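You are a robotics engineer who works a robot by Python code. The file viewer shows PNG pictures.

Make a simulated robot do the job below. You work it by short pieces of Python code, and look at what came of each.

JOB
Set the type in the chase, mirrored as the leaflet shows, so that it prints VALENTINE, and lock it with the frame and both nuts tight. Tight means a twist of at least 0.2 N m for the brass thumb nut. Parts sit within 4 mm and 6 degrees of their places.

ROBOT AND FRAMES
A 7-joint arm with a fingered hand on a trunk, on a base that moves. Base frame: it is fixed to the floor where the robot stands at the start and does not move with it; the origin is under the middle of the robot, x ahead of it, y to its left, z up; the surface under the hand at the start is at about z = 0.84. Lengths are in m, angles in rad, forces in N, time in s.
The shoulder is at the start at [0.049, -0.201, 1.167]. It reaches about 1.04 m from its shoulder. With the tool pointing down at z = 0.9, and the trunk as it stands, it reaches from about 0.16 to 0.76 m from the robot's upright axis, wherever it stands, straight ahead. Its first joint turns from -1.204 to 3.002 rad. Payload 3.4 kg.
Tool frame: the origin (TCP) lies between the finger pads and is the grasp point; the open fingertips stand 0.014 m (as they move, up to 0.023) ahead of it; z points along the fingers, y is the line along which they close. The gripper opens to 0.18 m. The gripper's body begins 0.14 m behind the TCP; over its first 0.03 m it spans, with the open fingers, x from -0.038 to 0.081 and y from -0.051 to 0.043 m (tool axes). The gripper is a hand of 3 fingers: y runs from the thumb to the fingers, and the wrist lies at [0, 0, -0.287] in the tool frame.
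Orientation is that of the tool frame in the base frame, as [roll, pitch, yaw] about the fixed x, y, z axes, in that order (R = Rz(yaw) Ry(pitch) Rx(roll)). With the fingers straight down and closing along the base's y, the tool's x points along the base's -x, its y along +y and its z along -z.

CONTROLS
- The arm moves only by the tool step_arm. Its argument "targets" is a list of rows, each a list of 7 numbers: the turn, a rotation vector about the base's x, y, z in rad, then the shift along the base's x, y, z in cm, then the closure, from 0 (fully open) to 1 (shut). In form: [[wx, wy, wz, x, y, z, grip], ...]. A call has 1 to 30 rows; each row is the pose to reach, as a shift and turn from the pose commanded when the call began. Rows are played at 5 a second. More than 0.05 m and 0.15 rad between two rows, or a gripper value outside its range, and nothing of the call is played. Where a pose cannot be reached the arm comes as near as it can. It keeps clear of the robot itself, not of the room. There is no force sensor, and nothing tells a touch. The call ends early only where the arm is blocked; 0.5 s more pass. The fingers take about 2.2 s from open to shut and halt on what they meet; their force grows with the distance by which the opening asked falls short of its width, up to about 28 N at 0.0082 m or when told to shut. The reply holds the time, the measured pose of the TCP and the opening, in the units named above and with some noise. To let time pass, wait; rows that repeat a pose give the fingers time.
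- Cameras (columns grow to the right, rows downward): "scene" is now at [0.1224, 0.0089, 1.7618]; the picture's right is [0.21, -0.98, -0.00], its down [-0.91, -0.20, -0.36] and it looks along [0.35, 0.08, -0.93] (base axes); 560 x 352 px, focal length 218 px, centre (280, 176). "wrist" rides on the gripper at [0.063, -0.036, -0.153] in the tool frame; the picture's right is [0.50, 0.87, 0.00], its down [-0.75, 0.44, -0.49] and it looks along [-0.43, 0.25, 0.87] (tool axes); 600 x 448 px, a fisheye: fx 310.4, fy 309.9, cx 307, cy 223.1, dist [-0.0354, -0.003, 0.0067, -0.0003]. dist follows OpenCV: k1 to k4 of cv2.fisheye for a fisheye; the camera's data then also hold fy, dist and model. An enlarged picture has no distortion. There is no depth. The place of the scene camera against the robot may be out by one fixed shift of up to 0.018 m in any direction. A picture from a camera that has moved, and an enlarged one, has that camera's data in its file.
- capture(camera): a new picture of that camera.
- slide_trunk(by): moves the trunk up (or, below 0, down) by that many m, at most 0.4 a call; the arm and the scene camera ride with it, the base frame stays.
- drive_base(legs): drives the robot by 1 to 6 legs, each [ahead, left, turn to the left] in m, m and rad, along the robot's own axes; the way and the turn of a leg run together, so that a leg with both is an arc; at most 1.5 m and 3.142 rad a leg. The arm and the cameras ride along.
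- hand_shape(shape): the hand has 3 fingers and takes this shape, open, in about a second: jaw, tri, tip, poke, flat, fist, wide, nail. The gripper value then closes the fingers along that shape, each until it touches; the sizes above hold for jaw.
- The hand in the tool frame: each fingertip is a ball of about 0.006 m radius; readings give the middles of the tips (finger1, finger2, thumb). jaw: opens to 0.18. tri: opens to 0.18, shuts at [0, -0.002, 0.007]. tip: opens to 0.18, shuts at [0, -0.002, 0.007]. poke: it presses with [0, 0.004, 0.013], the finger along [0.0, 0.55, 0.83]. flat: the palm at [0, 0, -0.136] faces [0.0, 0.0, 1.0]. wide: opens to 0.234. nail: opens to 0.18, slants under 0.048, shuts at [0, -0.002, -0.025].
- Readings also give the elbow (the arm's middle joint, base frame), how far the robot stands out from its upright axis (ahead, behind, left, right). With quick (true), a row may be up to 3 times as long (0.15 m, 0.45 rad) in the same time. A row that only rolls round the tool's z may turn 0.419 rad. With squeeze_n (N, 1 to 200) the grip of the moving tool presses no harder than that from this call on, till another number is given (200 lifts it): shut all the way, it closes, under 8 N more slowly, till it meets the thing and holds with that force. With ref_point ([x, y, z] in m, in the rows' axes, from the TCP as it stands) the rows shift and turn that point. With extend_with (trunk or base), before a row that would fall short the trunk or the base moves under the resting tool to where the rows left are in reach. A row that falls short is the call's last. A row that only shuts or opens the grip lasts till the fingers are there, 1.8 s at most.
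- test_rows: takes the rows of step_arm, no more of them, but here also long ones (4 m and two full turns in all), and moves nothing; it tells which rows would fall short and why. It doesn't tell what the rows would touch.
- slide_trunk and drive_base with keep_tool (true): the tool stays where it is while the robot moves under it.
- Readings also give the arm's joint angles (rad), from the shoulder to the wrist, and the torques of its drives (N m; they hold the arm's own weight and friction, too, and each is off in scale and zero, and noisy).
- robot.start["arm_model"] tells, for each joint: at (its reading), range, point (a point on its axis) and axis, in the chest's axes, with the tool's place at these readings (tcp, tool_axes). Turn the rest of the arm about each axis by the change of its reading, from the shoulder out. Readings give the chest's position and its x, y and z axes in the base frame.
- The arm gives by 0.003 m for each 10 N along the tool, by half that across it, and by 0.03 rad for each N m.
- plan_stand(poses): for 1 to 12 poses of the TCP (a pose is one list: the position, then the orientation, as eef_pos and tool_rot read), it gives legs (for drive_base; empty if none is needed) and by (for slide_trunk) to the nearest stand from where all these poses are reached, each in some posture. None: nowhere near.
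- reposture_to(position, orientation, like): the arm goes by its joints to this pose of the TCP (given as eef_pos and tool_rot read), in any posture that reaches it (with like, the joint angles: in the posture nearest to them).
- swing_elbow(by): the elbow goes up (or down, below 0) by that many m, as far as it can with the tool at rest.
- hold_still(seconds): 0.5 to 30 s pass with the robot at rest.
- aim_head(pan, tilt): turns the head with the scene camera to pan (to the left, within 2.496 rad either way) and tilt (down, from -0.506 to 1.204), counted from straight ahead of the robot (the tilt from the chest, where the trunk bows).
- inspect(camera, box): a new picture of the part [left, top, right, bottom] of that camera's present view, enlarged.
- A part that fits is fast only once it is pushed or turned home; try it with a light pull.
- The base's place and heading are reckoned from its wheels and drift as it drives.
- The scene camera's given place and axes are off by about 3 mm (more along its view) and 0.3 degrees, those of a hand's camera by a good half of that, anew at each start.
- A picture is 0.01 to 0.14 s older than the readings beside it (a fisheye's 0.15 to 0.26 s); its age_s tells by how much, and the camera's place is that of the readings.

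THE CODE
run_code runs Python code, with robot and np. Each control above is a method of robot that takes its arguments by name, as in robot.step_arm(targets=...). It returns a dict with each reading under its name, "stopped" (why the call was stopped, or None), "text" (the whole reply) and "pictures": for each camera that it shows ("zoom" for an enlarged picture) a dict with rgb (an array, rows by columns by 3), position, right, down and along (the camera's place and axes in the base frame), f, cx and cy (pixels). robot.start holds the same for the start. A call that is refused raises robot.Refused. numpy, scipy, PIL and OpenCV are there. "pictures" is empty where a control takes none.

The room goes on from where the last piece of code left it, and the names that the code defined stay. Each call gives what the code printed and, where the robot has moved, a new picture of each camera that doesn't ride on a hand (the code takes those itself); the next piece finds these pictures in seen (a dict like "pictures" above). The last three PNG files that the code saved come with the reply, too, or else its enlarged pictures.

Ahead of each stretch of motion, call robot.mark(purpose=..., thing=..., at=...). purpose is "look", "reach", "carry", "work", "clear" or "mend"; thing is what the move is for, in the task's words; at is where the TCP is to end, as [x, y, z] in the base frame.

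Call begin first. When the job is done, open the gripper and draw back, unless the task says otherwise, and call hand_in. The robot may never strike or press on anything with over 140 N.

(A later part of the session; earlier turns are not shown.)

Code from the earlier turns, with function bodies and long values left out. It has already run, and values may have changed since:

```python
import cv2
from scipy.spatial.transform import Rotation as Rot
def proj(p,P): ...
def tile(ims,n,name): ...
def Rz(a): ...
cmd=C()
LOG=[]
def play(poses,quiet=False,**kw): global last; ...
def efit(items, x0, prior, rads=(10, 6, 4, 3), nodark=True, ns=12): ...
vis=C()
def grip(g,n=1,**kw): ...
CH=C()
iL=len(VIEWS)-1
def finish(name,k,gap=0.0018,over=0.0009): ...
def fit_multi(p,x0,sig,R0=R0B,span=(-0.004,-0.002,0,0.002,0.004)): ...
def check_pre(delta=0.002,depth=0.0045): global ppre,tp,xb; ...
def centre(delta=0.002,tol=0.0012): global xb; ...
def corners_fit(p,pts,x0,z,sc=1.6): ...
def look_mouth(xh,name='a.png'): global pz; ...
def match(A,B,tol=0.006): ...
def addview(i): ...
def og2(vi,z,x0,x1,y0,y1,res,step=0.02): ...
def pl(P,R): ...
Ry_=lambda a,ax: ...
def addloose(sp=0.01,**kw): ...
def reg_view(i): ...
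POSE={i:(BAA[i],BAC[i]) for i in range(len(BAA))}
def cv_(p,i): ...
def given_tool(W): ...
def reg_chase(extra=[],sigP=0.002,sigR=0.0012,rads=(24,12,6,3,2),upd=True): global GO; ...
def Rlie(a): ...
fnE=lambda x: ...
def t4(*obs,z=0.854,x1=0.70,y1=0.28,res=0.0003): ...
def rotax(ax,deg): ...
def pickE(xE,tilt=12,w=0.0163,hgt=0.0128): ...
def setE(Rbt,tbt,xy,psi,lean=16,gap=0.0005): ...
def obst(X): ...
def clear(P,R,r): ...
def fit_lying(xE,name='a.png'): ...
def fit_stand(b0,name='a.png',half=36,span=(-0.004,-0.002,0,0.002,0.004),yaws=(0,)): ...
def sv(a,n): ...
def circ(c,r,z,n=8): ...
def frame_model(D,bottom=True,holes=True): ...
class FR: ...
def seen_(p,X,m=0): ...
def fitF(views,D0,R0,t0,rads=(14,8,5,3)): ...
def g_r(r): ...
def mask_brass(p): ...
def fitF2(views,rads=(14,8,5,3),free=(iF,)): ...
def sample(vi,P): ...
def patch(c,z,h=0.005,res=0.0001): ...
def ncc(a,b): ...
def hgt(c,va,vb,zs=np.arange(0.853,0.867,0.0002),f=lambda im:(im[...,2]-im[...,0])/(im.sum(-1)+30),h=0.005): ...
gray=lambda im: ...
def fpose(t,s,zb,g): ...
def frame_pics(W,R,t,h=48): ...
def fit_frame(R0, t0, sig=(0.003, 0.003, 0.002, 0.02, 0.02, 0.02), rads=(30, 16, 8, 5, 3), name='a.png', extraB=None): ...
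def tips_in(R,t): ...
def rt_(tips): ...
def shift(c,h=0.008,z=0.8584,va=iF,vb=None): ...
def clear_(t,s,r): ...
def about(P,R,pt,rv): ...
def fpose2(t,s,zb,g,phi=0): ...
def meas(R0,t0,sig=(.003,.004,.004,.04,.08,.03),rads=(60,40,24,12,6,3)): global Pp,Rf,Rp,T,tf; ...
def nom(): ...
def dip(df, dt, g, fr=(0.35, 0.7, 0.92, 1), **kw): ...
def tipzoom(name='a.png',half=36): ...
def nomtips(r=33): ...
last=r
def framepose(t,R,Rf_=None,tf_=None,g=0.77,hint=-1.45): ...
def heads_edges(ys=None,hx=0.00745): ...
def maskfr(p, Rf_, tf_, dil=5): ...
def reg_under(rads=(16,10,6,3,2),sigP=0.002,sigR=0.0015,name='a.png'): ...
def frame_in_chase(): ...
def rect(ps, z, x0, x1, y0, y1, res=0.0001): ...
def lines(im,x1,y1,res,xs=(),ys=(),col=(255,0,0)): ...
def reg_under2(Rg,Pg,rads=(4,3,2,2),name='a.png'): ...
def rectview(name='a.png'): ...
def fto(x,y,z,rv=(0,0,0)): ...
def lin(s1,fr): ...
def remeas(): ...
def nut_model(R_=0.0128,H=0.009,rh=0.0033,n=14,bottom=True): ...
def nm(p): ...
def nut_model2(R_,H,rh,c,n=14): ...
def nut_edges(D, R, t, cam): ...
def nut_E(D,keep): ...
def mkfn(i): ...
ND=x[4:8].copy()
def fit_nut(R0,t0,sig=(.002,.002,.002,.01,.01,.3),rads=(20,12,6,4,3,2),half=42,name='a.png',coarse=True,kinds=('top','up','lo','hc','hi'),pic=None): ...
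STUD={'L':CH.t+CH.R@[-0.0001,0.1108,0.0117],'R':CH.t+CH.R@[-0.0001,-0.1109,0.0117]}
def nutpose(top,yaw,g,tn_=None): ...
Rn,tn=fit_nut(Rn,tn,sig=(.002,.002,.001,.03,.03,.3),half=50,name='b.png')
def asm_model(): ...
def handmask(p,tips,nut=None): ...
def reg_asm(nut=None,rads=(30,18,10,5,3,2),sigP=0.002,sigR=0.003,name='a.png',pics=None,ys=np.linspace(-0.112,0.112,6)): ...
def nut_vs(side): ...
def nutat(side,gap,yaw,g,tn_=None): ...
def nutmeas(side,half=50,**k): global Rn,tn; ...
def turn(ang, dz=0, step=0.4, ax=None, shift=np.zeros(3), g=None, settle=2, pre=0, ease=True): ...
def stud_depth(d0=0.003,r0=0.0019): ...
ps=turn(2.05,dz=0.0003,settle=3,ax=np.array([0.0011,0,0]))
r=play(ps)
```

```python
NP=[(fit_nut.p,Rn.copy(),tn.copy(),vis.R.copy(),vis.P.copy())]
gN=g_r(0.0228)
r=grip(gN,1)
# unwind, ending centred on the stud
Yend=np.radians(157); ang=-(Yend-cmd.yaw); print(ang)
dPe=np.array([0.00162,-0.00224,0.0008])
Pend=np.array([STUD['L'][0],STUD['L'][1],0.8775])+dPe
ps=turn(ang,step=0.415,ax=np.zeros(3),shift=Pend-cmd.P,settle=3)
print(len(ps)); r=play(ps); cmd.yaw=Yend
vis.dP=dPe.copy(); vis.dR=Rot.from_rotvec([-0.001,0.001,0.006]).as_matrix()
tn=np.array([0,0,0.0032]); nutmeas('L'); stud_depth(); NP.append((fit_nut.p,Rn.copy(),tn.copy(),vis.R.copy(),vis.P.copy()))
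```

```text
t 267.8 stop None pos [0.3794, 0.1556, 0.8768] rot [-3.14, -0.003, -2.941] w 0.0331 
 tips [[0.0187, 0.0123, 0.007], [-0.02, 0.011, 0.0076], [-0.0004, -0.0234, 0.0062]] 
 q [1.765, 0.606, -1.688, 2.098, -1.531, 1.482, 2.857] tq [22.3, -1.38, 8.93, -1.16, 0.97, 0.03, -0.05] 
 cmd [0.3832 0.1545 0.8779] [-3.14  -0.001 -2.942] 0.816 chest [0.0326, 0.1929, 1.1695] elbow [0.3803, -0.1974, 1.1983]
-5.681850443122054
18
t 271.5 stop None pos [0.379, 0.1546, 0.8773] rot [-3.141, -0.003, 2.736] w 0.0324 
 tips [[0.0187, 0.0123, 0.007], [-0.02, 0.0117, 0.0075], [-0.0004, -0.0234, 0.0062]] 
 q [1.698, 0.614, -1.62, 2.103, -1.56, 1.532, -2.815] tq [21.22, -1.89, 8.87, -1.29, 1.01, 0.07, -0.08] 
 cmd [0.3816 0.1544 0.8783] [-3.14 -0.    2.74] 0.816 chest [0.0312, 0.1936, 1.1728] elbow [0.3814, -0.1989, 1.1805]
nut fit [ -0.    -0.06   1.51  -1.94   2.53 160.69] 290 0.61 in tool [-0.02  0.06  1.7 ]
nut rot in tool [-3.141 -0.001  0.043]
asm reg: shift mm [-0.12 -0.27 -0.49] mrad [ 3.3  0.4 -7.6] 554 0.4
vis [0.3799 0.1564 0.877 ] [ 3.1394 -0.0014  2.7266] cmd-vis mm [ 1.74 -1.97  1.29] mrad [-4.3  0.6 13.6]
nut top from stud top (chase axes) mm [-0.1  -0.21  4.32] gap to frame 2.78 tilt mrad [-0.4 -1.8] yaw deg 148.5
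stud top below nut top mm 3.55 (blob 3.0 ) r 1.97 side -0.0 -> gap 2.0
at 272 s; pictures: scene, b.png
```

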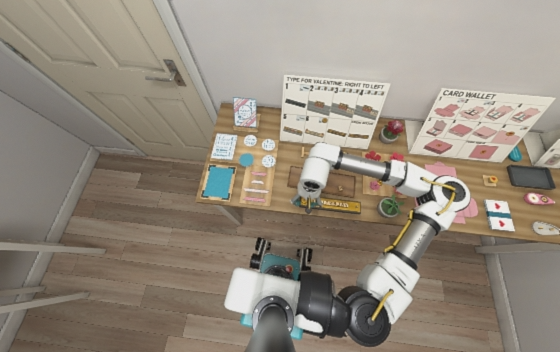

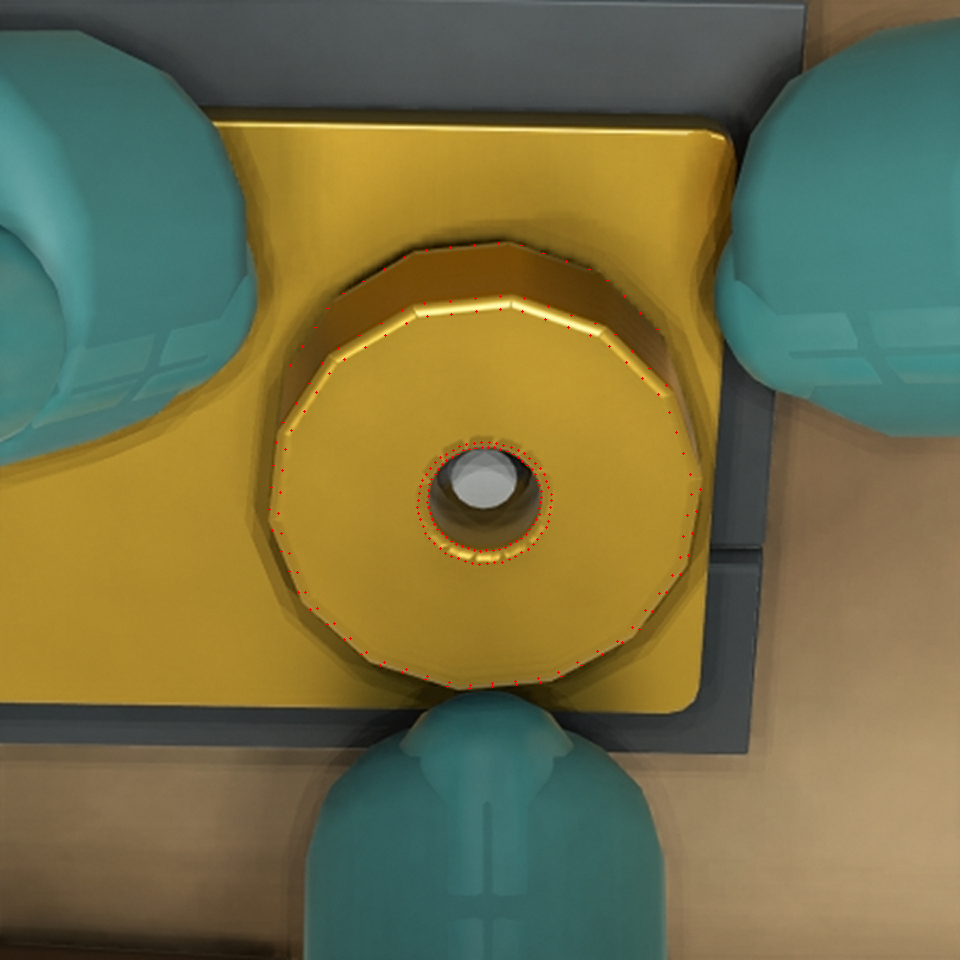

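```python
r=grip(0.90,1,squeeze_n=12,quiet=True); print(rt_(r['fingertips']))
A_=5.65
ps=turn(A_,dz=0.0010,step=0.415,settle=3,ax=np.zeros(3))
r=play(ps); cmd.yaw-=A_
print(rt_(r['fingertips']))
vis.dP=np.array([0.00196,-0.00226,0.0004]); vis.dR=Rot.from_rotvec([-0.002,0.0,-0.005]).as_matrix()
nutmeas('L'); stud_depth(); NP.append((fit_nut.p,Rn.copy(),tn.copy(),vis.R.copy(),vis.P.copy()))
```

```text
[[15.9 -0.1  6.2]
 [16.6 -0.4  6.4]
 [16.2 -0.5  6.4]]
t 276.5 stop None pos [0.3791, 0.155, 0.8755] rot [3.139, -0.001, -2.91] w 0.0244 
 tips [[0.0122, 0.0081, 0.0061], [-0.0138, 0.0074, 0.008], [-0.0005, -0.0162, 0.0064]] 
 q [1.772, 0.609, -1.684, 2.11, -1.529, 1.482, 2.834] tq [22.23, -1.18, 9.52, -0.89, 1.27, 0.48, 0.0] 
 cmd [0.3816 0.1544 0.8773] [-3.14  -0.001 -2.91 ] 0.9 chest [0.0334, 0.1939, 1.1671] elbow [0.3838, -0.1963, 1.1935]
[[14.6  0.9  6.1]
 [15.7  0.5  8. ]
 [16.2 -0.5  6.4]]
nut fit [  0.05   1.06   0.75   3.09  -1.29 -10.66] 230 0.57 in tool [ 0.07 -0.99  0.94]
nut rot in tool [-3.138  0.     0.054]
asm reg: shift mm [ 0.04  0.77 -1.12] mrad [ 2.1 -1.2  1.2] 690 0.56
vis [0.3797 0.1574 0.8758] [ 3.1394  0.0008 -2.9036] cmd-vis mm [ 1.92 -3.03  1.52] mrad [-4.1  1.2 -6.2]
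nut top from stud top (chase axes) mm [-0.15 -0.17  3.83] gap to frame 2.29 tilt mrad [-0.4  1.2] yaw deg -174.7
stud top below nut top mm 2.71 (blob 2.4 ) r 1.97 side 0.02 -> gap 1.16
at 277 s; pictures: scene, b.png
```

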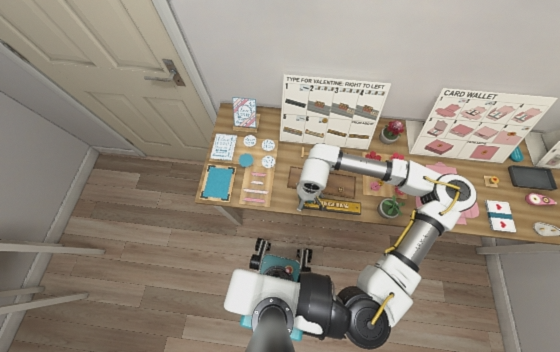

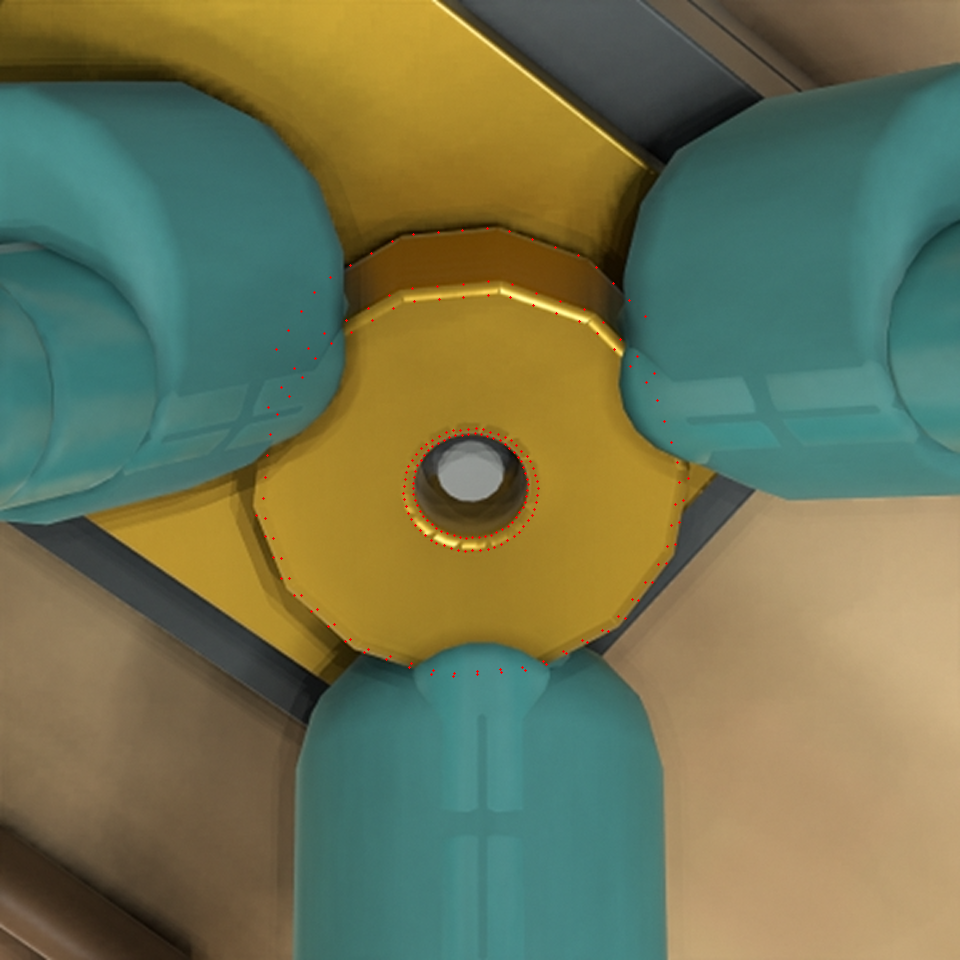

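```python
def restroke(side,Yend,z,dPe,A_,dz,sq=12,g=0.90):
    grip(gN,1,quiet=True)
    Pend=np.array([STUD[side][0],STUD[side][1],z])+dPe
    play(turn(-(Yend-cmd.yaw),step=0.415,ax=np.zeros(3),shift=Pend-cmd.P,settle=1),quiet=True); cmd.yaw=Yend
    print('j7',last['joint angles'][6],'tq',last['joint torques'])
    r=grip(g,1,squeeze_n=sq,quiet=True); print(rt_(r['fingertips']).tolist())
    r=play(turn(A_,dz=dz,step=0.415,settle=3,ax=np.zeros(3))); cmd.yaw-=A_; print(rt_(r['fingertips']).tolist()); return r
r=restroke('L',np.radians(157),0.8764,np.array([0.0018,-0.0024,0.0013]),5.65,0.0002)
nutmeas('L'); stud_depth(); NP.append((fit_nut.p,Rn.copy(),tn.copy(),vis.R.copy(),vis.P.copy()))
```

```text
j7 -2.813 tq [22.26, -2.24, 8.72, -1.13, 0.98, -0.09, -0.08]
[[15.5, -0.5, 5.5], [16.6, -0.4, 7.4], [15.1, -0.2, 6.1]]
t 286.6 stop None pos [0.3782, 0.1539, 0.8753] rot [-3.141, -0.005, -2.912] w 0.0235 
 tips [[0.0139, 0.008, 0.0068], [-0.0151, 0.0079, 0.007], [-0.0002, -0.0151, 0.0061]] 
 q [1.758, 0.607, -1.684, 2.101, -1.534, 1.487, 2.833] tq [23.13, -2.25, 10.85, -2.21, 0.92, -0.73, -0.02] 
 cmd [0.3818 0.1543 0.8775] [-3.14  -0.001 -2.91 ] 0.9 chest [0.0322, 0.1928, 1.169] elbow [0.3818, -0.1981, 1.1955]
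[[16.0, -0.0, 6.8], [17.0, 0.7, 7.0], [15.1, -0.2, 6.1]]
nut fit [   0.22   -0.83    0.02    7.41    0.82 -255.14] 224 0.67 in tool [ 0.24 -0.15  0.92]
nut rot in tool [-3.131 -0.003  0.309]
asm reg: shift mm [-0.04 -0.9  -0.57] mrad [-2.4  2.  -2.7] 694 0.56
vis [0.3798 0.1564 0.8754] [ 3.1413 -0.0017 -2.9063] cmd-vis mm [ 1.96 -2.13  2.09] mrad [-1.7 -0.8 -3.6]
nut top from stud top (chase axes) mm [-0.41 -0.44  3.48] gap to frame 1.94 tilt mrad [ 0.3 10.7] yaw deg 170.5
stud top below nut top mm 1.82 (blob 1.8 ) r 1.98 side -0.01 -> gap 0.27
at 287 s; pictures: scene, b.png
```

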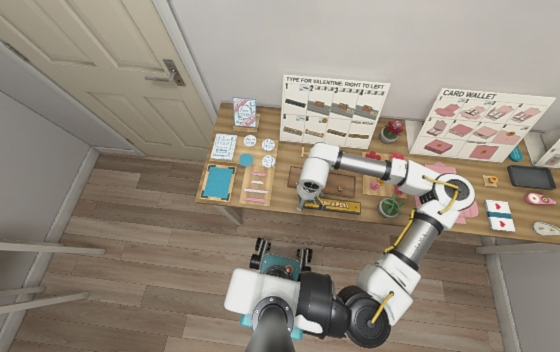

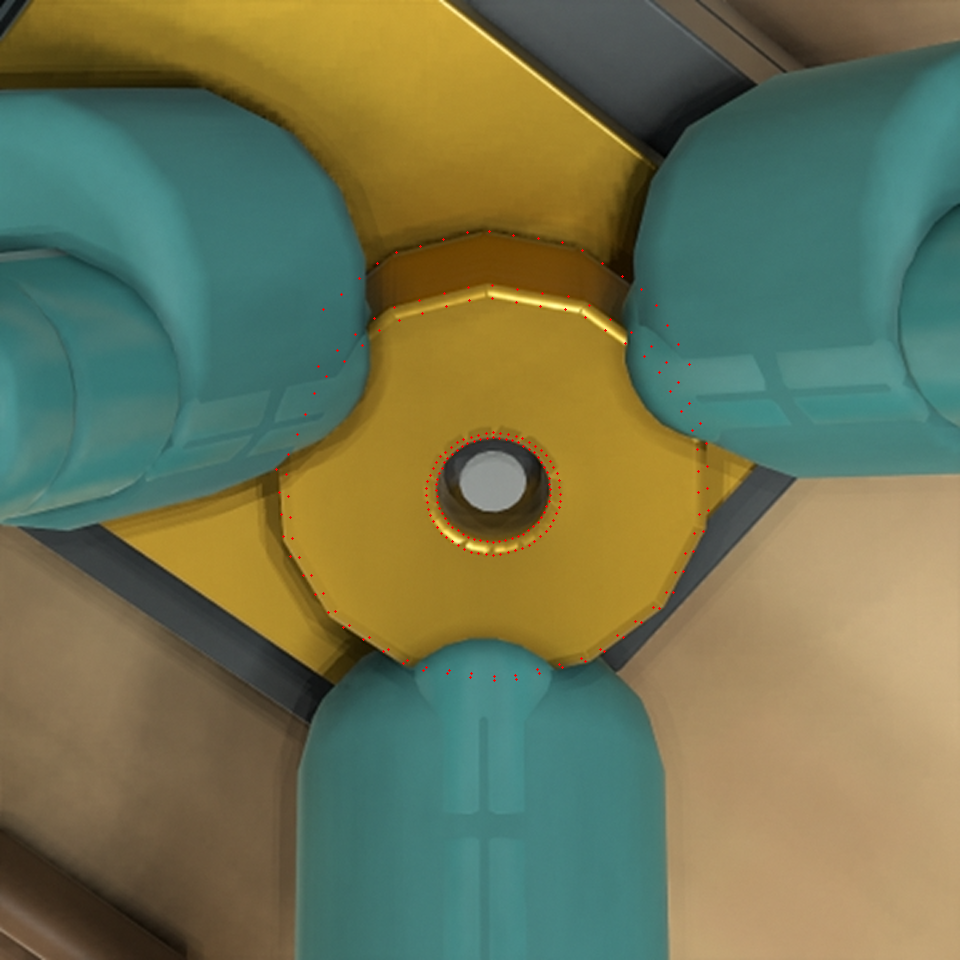

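```python
r=restroke('L',np.radians(90),0.8762,np.array([0.0020,-0.0021,0.0016]),1.6,0.0001,sq=20,g=0.915)
nutmeas('L'); stud_depth(); NP.append((fit_nut.p,Rn.copy(),tn.copy(),vis.R.copy(),vis.P.copy()))
```

```text
j7 -1.648 tq [21.39, -2.02, 9.43, -1.55, 1.05, 0.04, -0.11]
[[14.3, 0.1, 7.0], [16.0, -0.1, 6.8], [15.3, 0.2, 7.2]]
t 294.7 stop None pos [0.3801, 0.1548, 0.8776] rot [-3.14, 0.002, -0.037] w 0.0217 
 tips [[0.0128, 0.0092, 0.0075], [-0.0133, 0.0097, 0.0067], [-0.0005, -0.0151, 0.0061]] 
 q [1.74, 0.609, -1.655, 2.103, -1.543, 1.506, -0.044] tq [23.73, -2.78, 11.07, -1.71, 0.62, -0.8, -0.01] 
 cmd [0.382  0.1546 0.8777] [ 3.14   0.001 -0.029] 0.915 chest [0.0327, 0.1935, 1.1686] elbow [0.3832, -0.1967, 1.1867]
[[15.7, 1.6, 7.5], [16.4, -1.8, 6.7], [15.1, -0.5, 6.1]]
nut fit [ -0.01  -0.23  -2.49  -9.52 -14.04 -18.34] 246 0.77 in tool [0.16 0.04 3.42]
nut rot in tool [-3.14   0.011  0.327]
asm reg: shift mm [ 0.41 -0.01  1.28] mrad [ 3.7 -1.6 -1.8] 300 0.55
vis [0.3804 0.1567 0.8769] [-3.138   0.0003 -0.0274] cmd-vis mm [ 1.55 -2.12  0.81] mrad [-5.4  0.8 -1.8]
nut top from stud top (chase axes) mm [ 0.61 -0.07  2.47] gap to frame 0.93 tilt mrad [-10.4   0. ] yaw deg -25.6
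stud top below nut top mm 0.95 (blob 1.0 ) r 2.0 side 0.05 -> gap -0.6
at 295 s; pictures: scene, b.png
```

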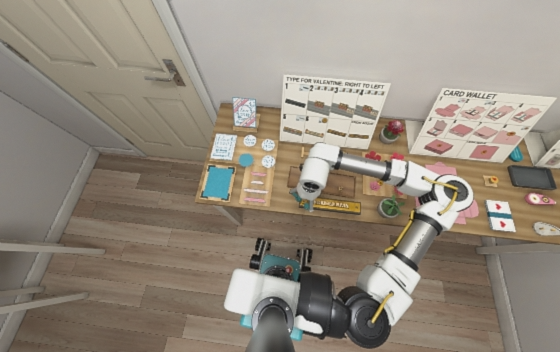

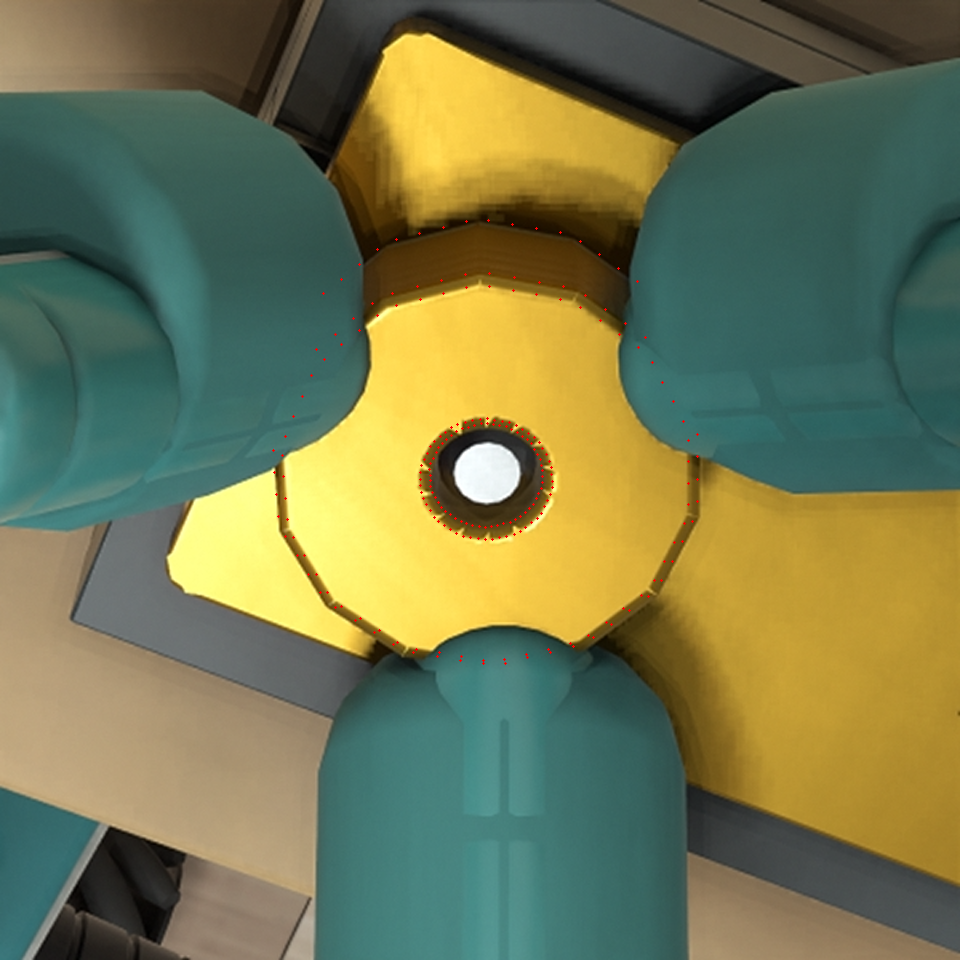

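```python
def tw(A_,dz=0,settle=1,**kw):
    r=play(turn(A_,dz=dz,step=0.415,settle=settle,ax=np.zeros(3),ease=False),quiet=True,**kw); cmd.yaw-=A_
    print('t',r['time_s'],'j7',r['joint angles'][6],'tq',r['joint torques'],'tips',rt_(r['fingertips']).tolist(),'yaw err',round((r['tool_rot'][2]-cmd.yaw+np.pi)%(2*np.pi)-np.pi,3),r['stopped']); return r
for A_ in (1.2,0.8,0.8):
    r=tw(A_,dz=0.0002)
    if r['joint torques'][6]>0.08: break
nutmeas('L'); stud_depth(); NP.append((fit_nut.p,Rn.copy(),tn.copy(),vis.R.copy(),vis.P.copy()))
```

```text
t 296.1 j7 1.155 tq [23.49, -3.14, 10.8, -2.29, 0.72, -0.88, 0.03] tips [[15.7, 0.0, 7.6], [15.7, -1.2, 5.6], [15.1, -0.5, 6.1]] yaw err -0.005 None
t 297.4 j7 1.963 tq [23.8, -1.72, 10.62, -1.68, 0.79, -0.46, -0.09] tips [[15.7, 0.0, 7.6], [15.7, -1.2, 5.6], [15.1, -0.5, 6.1]] yaw err -0.01 None
t 298.5 j7 2.754 tq [24.02, -1.7, 9.98, -2.66, 0.45, 0.37, 0.01] tips [[15.7, 0.0, 7.6], [15.9, -0.1, 5.6], [16.4, -0.2, 6.2]] yaw err 0.0 None
nut fit [ 0.52  1.13  0.72 -1.24 10.48 -8.66] 226 0.54 in tool [ 1.01 -0.87  2.69]
nut rot in tool [3.141 0.    0.336]
asm reg: shift mm [ 0.13  0.8  -0.45] mrad [-8.2  2.   6.1] 688 0.59
vis [0.3806 0.1575 0.8758] [-3.1379 -0.0035 -2.8213] cmd-vis mm [ 1.43 -2.92  1.26] mrad [ 2.8 -1.2 -7.9]
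nut top from stud top (chase axes) mm [-0.15 -0.32  2.15] gap to frame 0.61 tilt mrad [2.9 4.2] yaw deg 173.8
stud top below nut top mm 1.15 (blob 1.2 ) r 1.98 side 0.01 -> gap -0.4
at 298 s; pictures: scene, b.png
```

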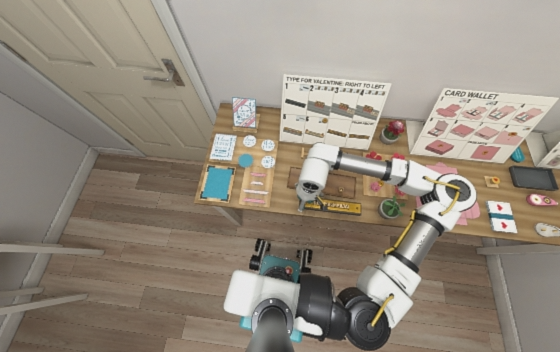

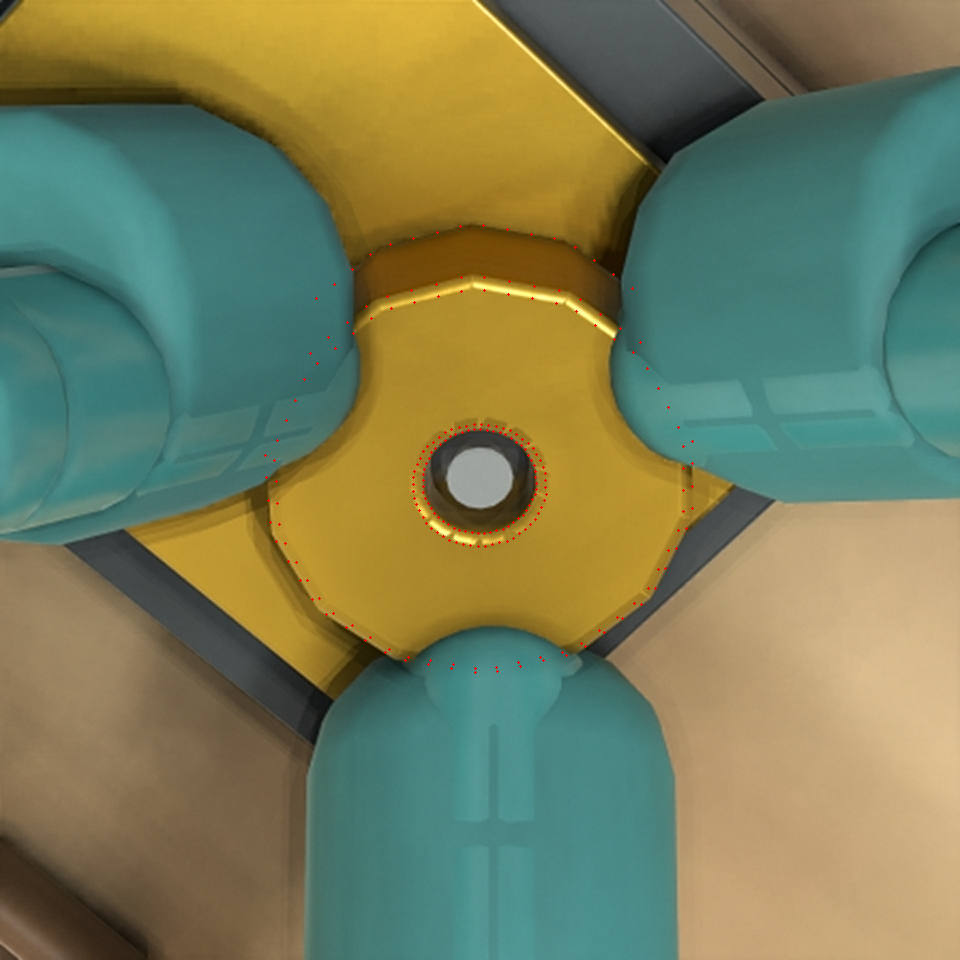

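```python
def regrip(side,Yend,z,dPe,sq=12,g=0.90):
    grip(gN,1,quiet=True)
    Pend=np.array([STUD[side][0],STUD[side][1],z])+dPe
    play(turn(-(Yend-cmd.yaw),step=0.415,ax=np.zeros(3),shift=Pend-cmd.P,settle=1),quiet=True); cmd.yaw=Yend
    print('open: j7',last['joint angles'][6],'tq',last['joint torques'],'z',last['eef_pos'][2])
    r=grip(g,1,squeeze_n=sq,quiet=True); print('shut: tq',r['joint torques'],rt_(r['fingertips']).tolist())
regrip('L',np.radians(120),0.8756,np.array([0.0019,-0.0023,0.0014]),sq=20,g=0.915)
for A_ in (1.2,1.2,1.2,1.2):
    r=tw(A_,dz=0.0002)
    if r['joint torques'][6]>0.08: break
nutmeas('L'); stud_depth(); NP.append((fit_nut.p,Rn.copy(),tn.copy(),vis.R.copy(),vis.P.copy()))
```

```text
open: j7 -2.171 tq [21.75, -2.4, 8.87, -1.4, 0.97, 0.04, -0.11] z 0.8775
shut: tq [22.51, -1.39, 9.41, -1.9, 0.6, 0.3, -0.05] [[15.8, -0.4, 6.7], [16.1, -0.2, 5.5], [14.7, 0.4, 6.2]]
t 306.0 j7 -0.963 tq [22.14, -0.6, 9.02, -1.26, 0.89, 0.56, -0.06] tips [[15.5, 1.0, 6.2], [16.1, -0.2, 5.5], [14.7, 0.4, 6.2]] yaw err -0.003 None
t 307.4 j7 0.239 tq [21.23, -2.5, 8.03, 0.24, 1.97, 0.26, 0.01] tips [[15.5, 1.0, 6.2], [16.5, -1.0, 7.2], [13.4, 0.2, 5.9]] yaw err -0.009 None
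t 308.9 j7 1.433 tq [21.42, -3.33, 9.7, -0.95, 1.64, -0.56, 0.05] tips [[15.5, 1.0, 6.2], [16.5, -1.0, 7.2], [13.4, 0.2, 5.9]] yaw err -0.003 None
t 310.3 j7 2.625 tq [22.27, -2.23, 10.22, -1.1, 1.54, -0.03, 0.16] tips [[14.9, 5.5, 7.0], [13.6, -3.7, 6.2], [15.6, 1.2, 6.2]] yaw err -0.0 None
nut fit [   0.58   -0.35    0.09    1.91    3.75 -187.53] 241 0.59 in tool [ 1.45 -0.35  2.61]
nut rot in tool [-3.14  -0.004  0.523]
asm reg: shift mm [ 1.05 -0.45  1.14] mrad [ 3.6 13.1 -8.7] 257 0.85
vis [0.3815 0.1568 0.8761] [ 3.136  -0.0143 -2.7063] cmd-vis mm [ 0.37 -2.47  0.12] mrad [ -0.8 -14.3   0.7]
nut top from stud top (chase axes) mm [ 0.25 -0.79  2.49] gap to frame 0.95 tilt mrad [11.9  1.3] yaw deg 169.7
stud top below nut top mm 0.55 (blob 0.6 ) r 1.99 side 0.01 -> gap -1.0
at 310 s; pictures: scene, b.png
```

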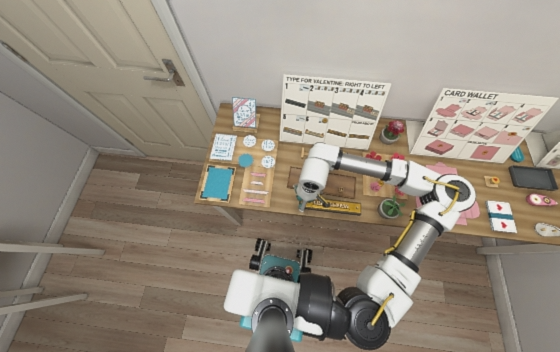

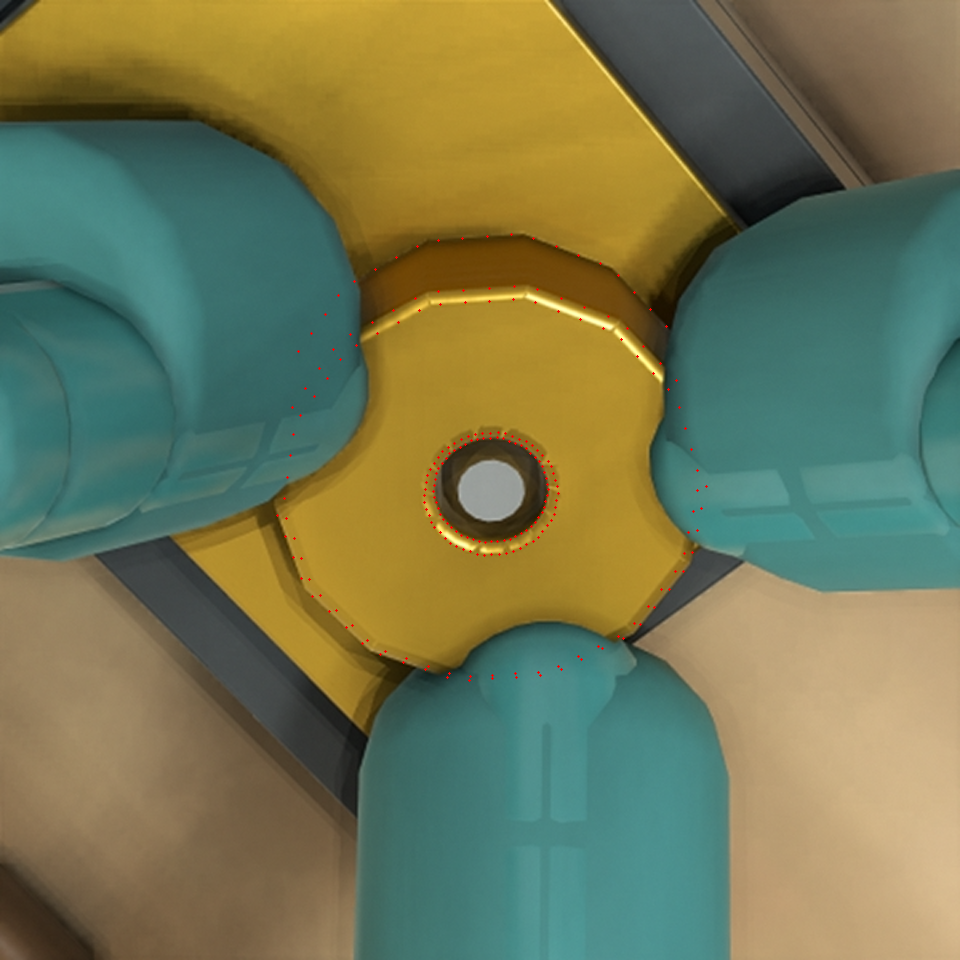

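```python
rs=[robot.capture(camera='wrist') for _ in range(3)]
print([k for k in rs[0]]); print([r_.get('joint torques') for r_ in rs],[r_.get('time_s') for r_ in rs])
print([(r_['time_s'],r_['joint angles'][6],r_['joint torques'][6]) for r_ in LOG if r_['time_s']>250])
q=np.array([r_['joint torques'][6] for r_ in LOG if r_['time_s']<250 and 'joint torques' in r_]); print(q.mean(),q.std(),len(q))
```

```text
['stopped', 'text', 'taken', 'pictures']
[None, None, None] [None, None, None]
[(250.4, -0.923, -0.06), (251.7, -0.929, -0.07), (253.3, -0.927, -0.06), (258.6, -2.758, -0.03), (260.1, -2.759, -0.07), (262.3, -1.183, -0.01), (264.1, 0.82, 0.0), (266.2, 2.859, -0.05), (267.8, 2.857, -0.05), (271.5, -2.815, -0.08), (272.8, -2.815, -0.1), (276.5, 2.834, 0.0), (278.0, 2.833, -0.02), (281.7, -2.813, -0.08), (282.9, -2.813, -0.08), (286.6, 2.833, -0.02), (288.0, 2.829, -0.08), (291.1, -1.648, -0.11), (293.1, -1.646, -0.02), (294.7, -0.044, -0.01), (296.1, 1.155, 0.03), (297.4, 1.963, -0.09), (298.5, 2.754, 0.01), (299.9, 2.751, -0.1), (303.2, -2.171, -0.11), (304.5, -2.169, -0.05), (306.0, -0.963, -0.06), (307.4, 0.239, 0.01), (308.9, 1.433, 0.05), (310.3, 2.625, 0.16)]
-0.06739130434782609 0.030590903920062626 115
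at 310 s; pictures: none, as the robot has not moved
```

```python
yaw_before=np.degrees(np.arctan2((CH.R.T@vis.R@Rn)[1,0],(CH.R.T@vis.R@Rn)[0,0]))
regrip('L',cmd.yaw+1.6,0.8744,np.array([0.0016,-0.0025,0.0011]),sq=30,g=0.94)
r=tw(0.35)
nutmeas('L'); stud_depth()
```

```text
open: j7 1.03 tq [21.78, -1.34, 8.64, -1.61, 0.83, 0.03, -0.1] z 0.8751
shut: tq [22.67, -2.14, 9.44, -0.93, 1.08, 0.39, -0.03] [[15.9, 0.7, 6.0], [15.0, -1.7, 5.2], [14.0, 0.2, 5.1]]
t 315.7 j7 1.381 tq [23.23, -0.04, 9.14, -1.5, 0.79, 1.2, 0.15] tips [[15.0, -4.6, 5.8], [11.9, -7.1, 5.1], [16.0, 0.3, 4.9]] yaw err 0.003 None
nut fit [ 1.17  1.15  0.31 -0.8  24.22 73.21] 258 0.83 in tool [ 3.04 -0.76  2.3 ]
nut rot in tool [-3.139 -0.028  0.45 ]
asm reg: shift mm [-0.68  2.04  0.8 ] mrad [-0.8  1.3  4.5] 232 0.73
vis [0.3805 0.1587 0.8762] [ 3.1249  0.0001 -1.4518] cmd-vis mm [ 1.06 -4.5  -0.68] mrad [  0.  -15.6  -3.7]
nut top from stud top (chase axes) mm [ 1.53 -1.08  2.87] gap to frame 1.33 tilt mrad [  3.1 -24. ] yaw deg -114.3
stud top below nut top mm 0.26 (blob 0.3 ) r 2.0 side -0.05 -> gap -1.29
at 316 s; pictures: scene, b.png
```

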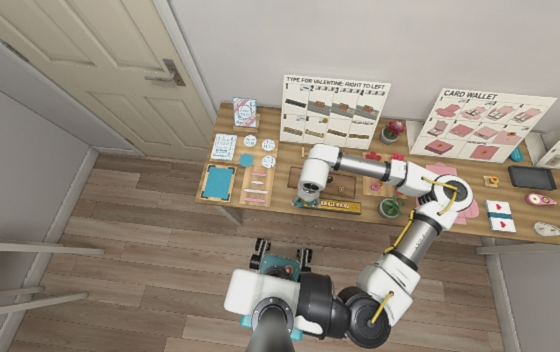

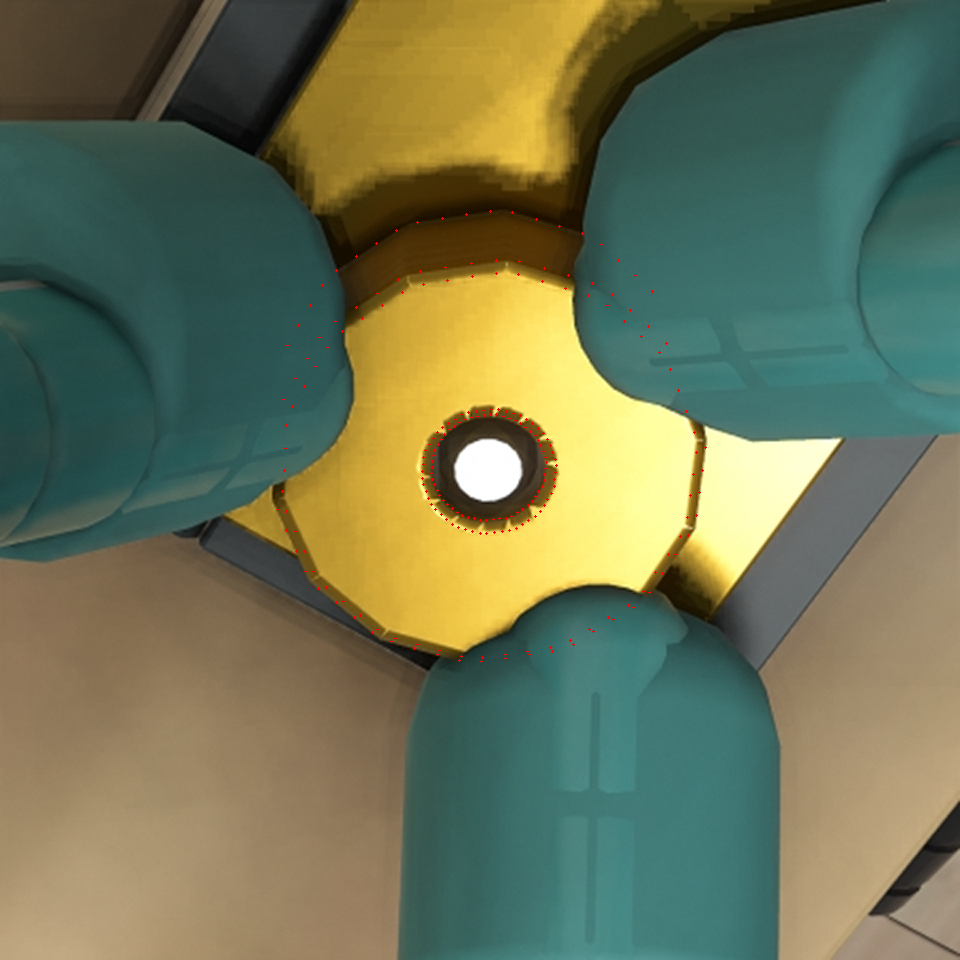

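```python
pa=fit_nut.p; Rn_a=Rn.copy()
r=tw(0.30)
vis.dP=np.array([0.0016,-0.0028,0.0005]); vis.dR=Rot.from_rotvec([-0.001,0.0,-0.003]).as_matrix()
Rn,tn=fit_nut(Rn,tn,sig=(.002,.002,.001,.01,.01,.3),half=50,name='b.png'); print(Rot.from_matrix(Rn).as_euler('xyz').round(3))
reg_asm(nut=(Rn,tn),rads=(40,30,18,10,5,3,2),sigR=0.004); nut_vs('L')
```

```text
t 316.8 j7 1.67 tq [23.64, -0.62, 9.46, -2.27, 0.77, 0.51, 0.22] tips [[14.3, -0.5, 6.2], [12.9, -2.9, 5.8], [16.0, 0.3, 4.9]] yaw err 0.01 None
nut fit [-1.11  0.17 -0.72 -0.82  5.06 41.18] 252 0.91 in tool [ 2.1  -1.41  2.98]
[-3.139 -0.033  0.409]
asm reg: shift mm [0.21 0.48 2.16] mrad [7.  6.7 5.9] 177 0.68
vis [0.3802 0.1574 0.8772] [ 3.133   0.0048 -1.7467] cmd-vis mm [ 1.39 -3.28 -1.66] mrad [-8.  -6.7 -8.9]
nut top from stud top (chase axes) mm [ 1.06 -1.63  3.15] gap to frame 1.61 tilt mrad [-15.8 -30.5] yaw deg -128.8
at 317 s; pictures: scene, b.png, a.png
```

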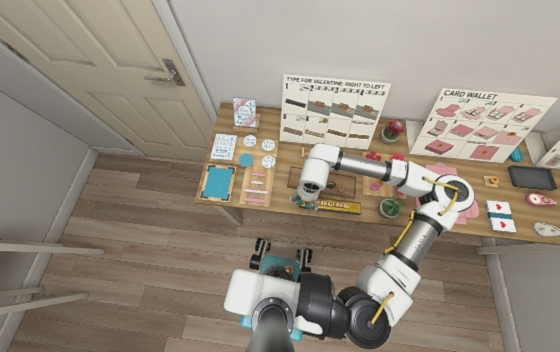

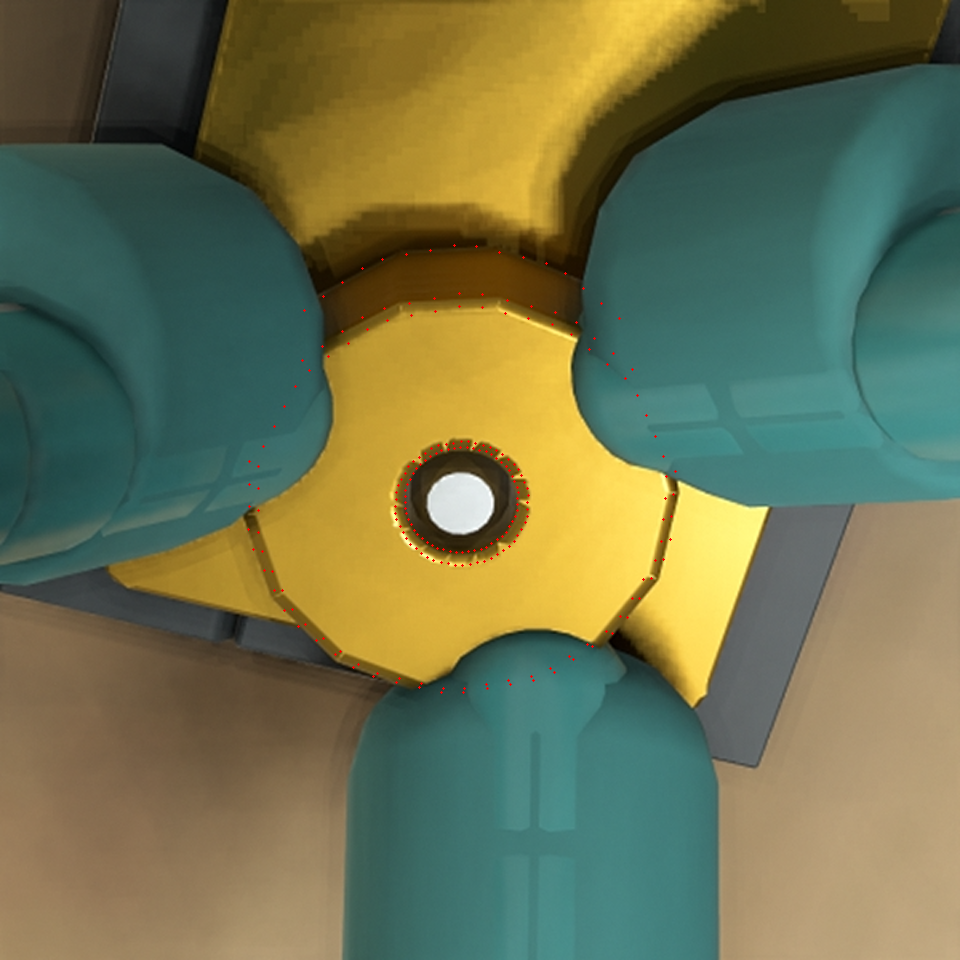

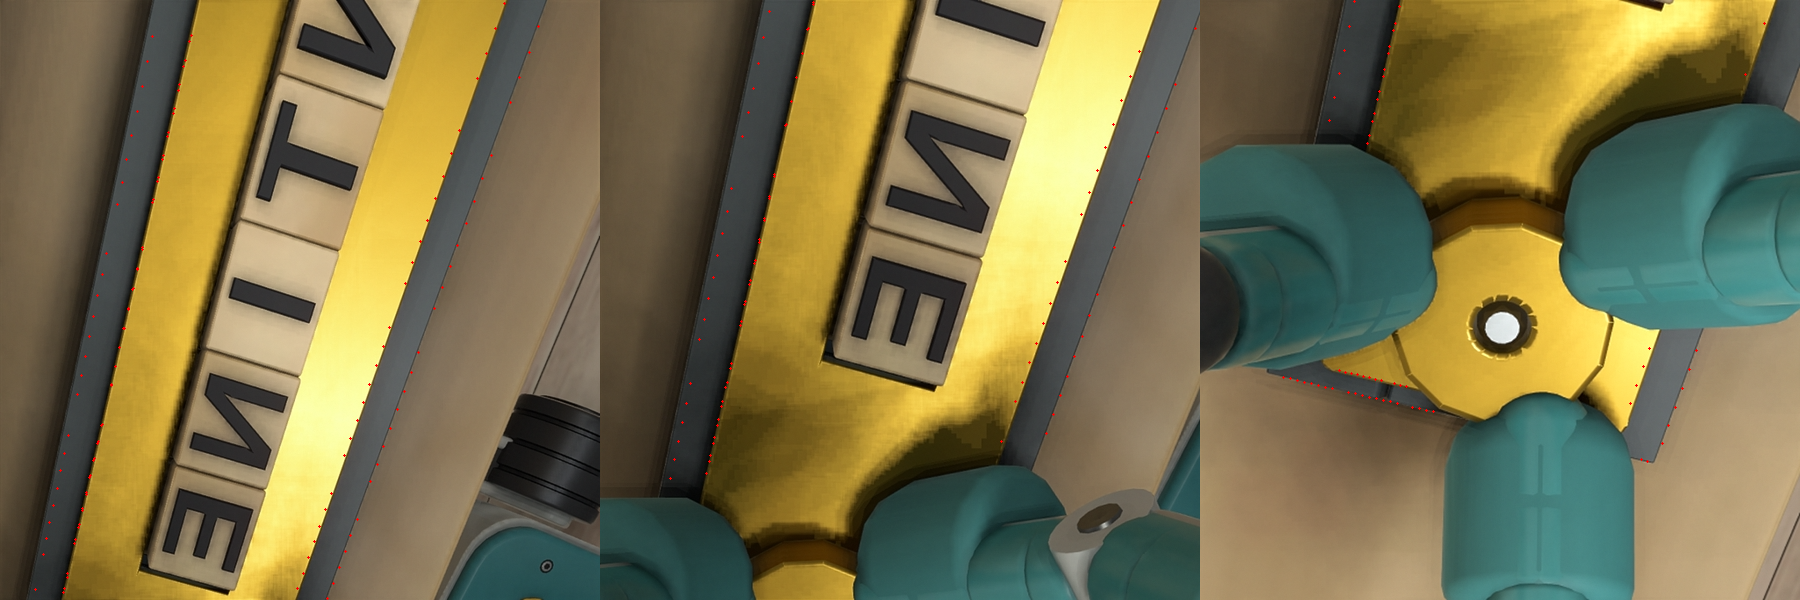

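```python
r=tw(0.35)
Rn,tn=fit_nut(Rn,tn,sig=(.002,.002,.001,.01,.01,.3),half=50,name='b.png'); print(Rot.from_matrix(Rn).as_euler('xyz').round(3))
```

```text
t 317.9 j7 2.026 tq [21.86, 0.01, 8.42, -1.26, 0.84, 0.93, 0.4] tips [[11.8, 2.7, 4.9], [13.6, 1.7, 6.3], [18.7, -0.9, 6.1]] yaw err 0.008 None
nut fit [  -3.03    1.8     0.3     4.47   -7.55 -230.95] 260 0.95 in tool [ 0.05 -4.25  2.58]
[-3.14  -0.026  0.64 ]
at 318 s; pictures: scene, b.png
```

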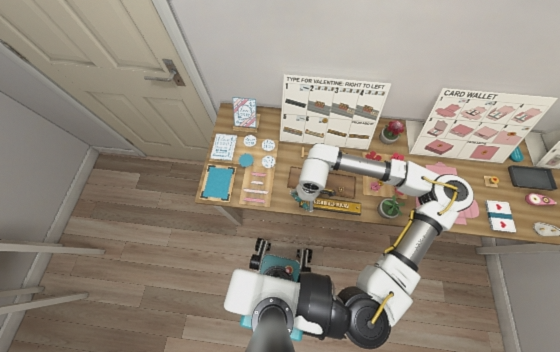

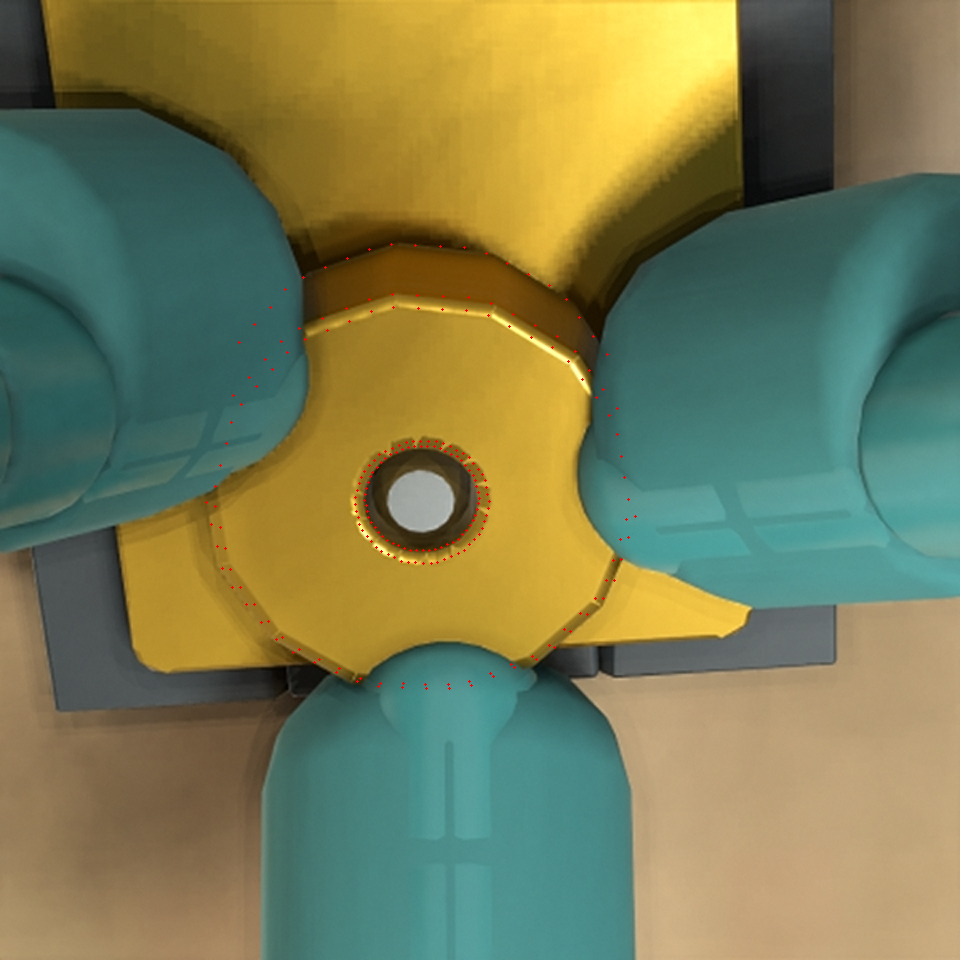

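```python
print([(i,POSE[i][1].round(3).tolist()) for i in (POSE.keys() if isinstance(POSE,dict) else range(len(POSE)))])
ims=[og2(vi,0.875,0.36,0.66,-0.29,-0.05,0.0004) for vi in (0,1,2,iL)]
tile([np.array(i) for i in ims],4,'a.png')
```

```text
[(0, [0.382, -0.009, 1.248]), (1, [0.576, 0.042, 1.171]), (2, [0.524, 0.032, 1.078]), (3, [0.521, 0.03, 1.021]), (4, [0.52, 0.029, 1.02]), (5, [0.428, -0.192, 1.019]), (6, [0.557, 0.24, 1.019]), (7, [0.618, 0.245, 1.018]), (8, [0.647, -0.109, 1.019]), (9, [0.505, 0.506, 1.064]), (10, [0.634, 0.349, 1.047]), (11, [0.633, 0.346, 1.043]), (12, [0.638, 0.352, 1.018]), (13, [0.639, 0.35, 1.018]), (14, [0.636, 0.36, 1.026])]
at 318 s; pictures: none, as the robot has not moved
```

View /tmp/a.png

```text
The path /tmp/a.png does not exist. Please provide a valid path.
```

```python
import os; print(os.getcwd(),[type(i) for i in ims])
tile([np.array(i) for i in ims[:2]],2,'fl1.png'); tile([np.array(i) for i in ims[2:]],2,'fl2.png')
```

```text
/workdir/runs/start0 [<class 'numpy.ndarray'>, <class 'numpy.ndarray'>, <class 'numpy.ndarray'>, <class 'numpy.ndarray'>]
at 318 s; pictures: fl1.png, fl2.png
```

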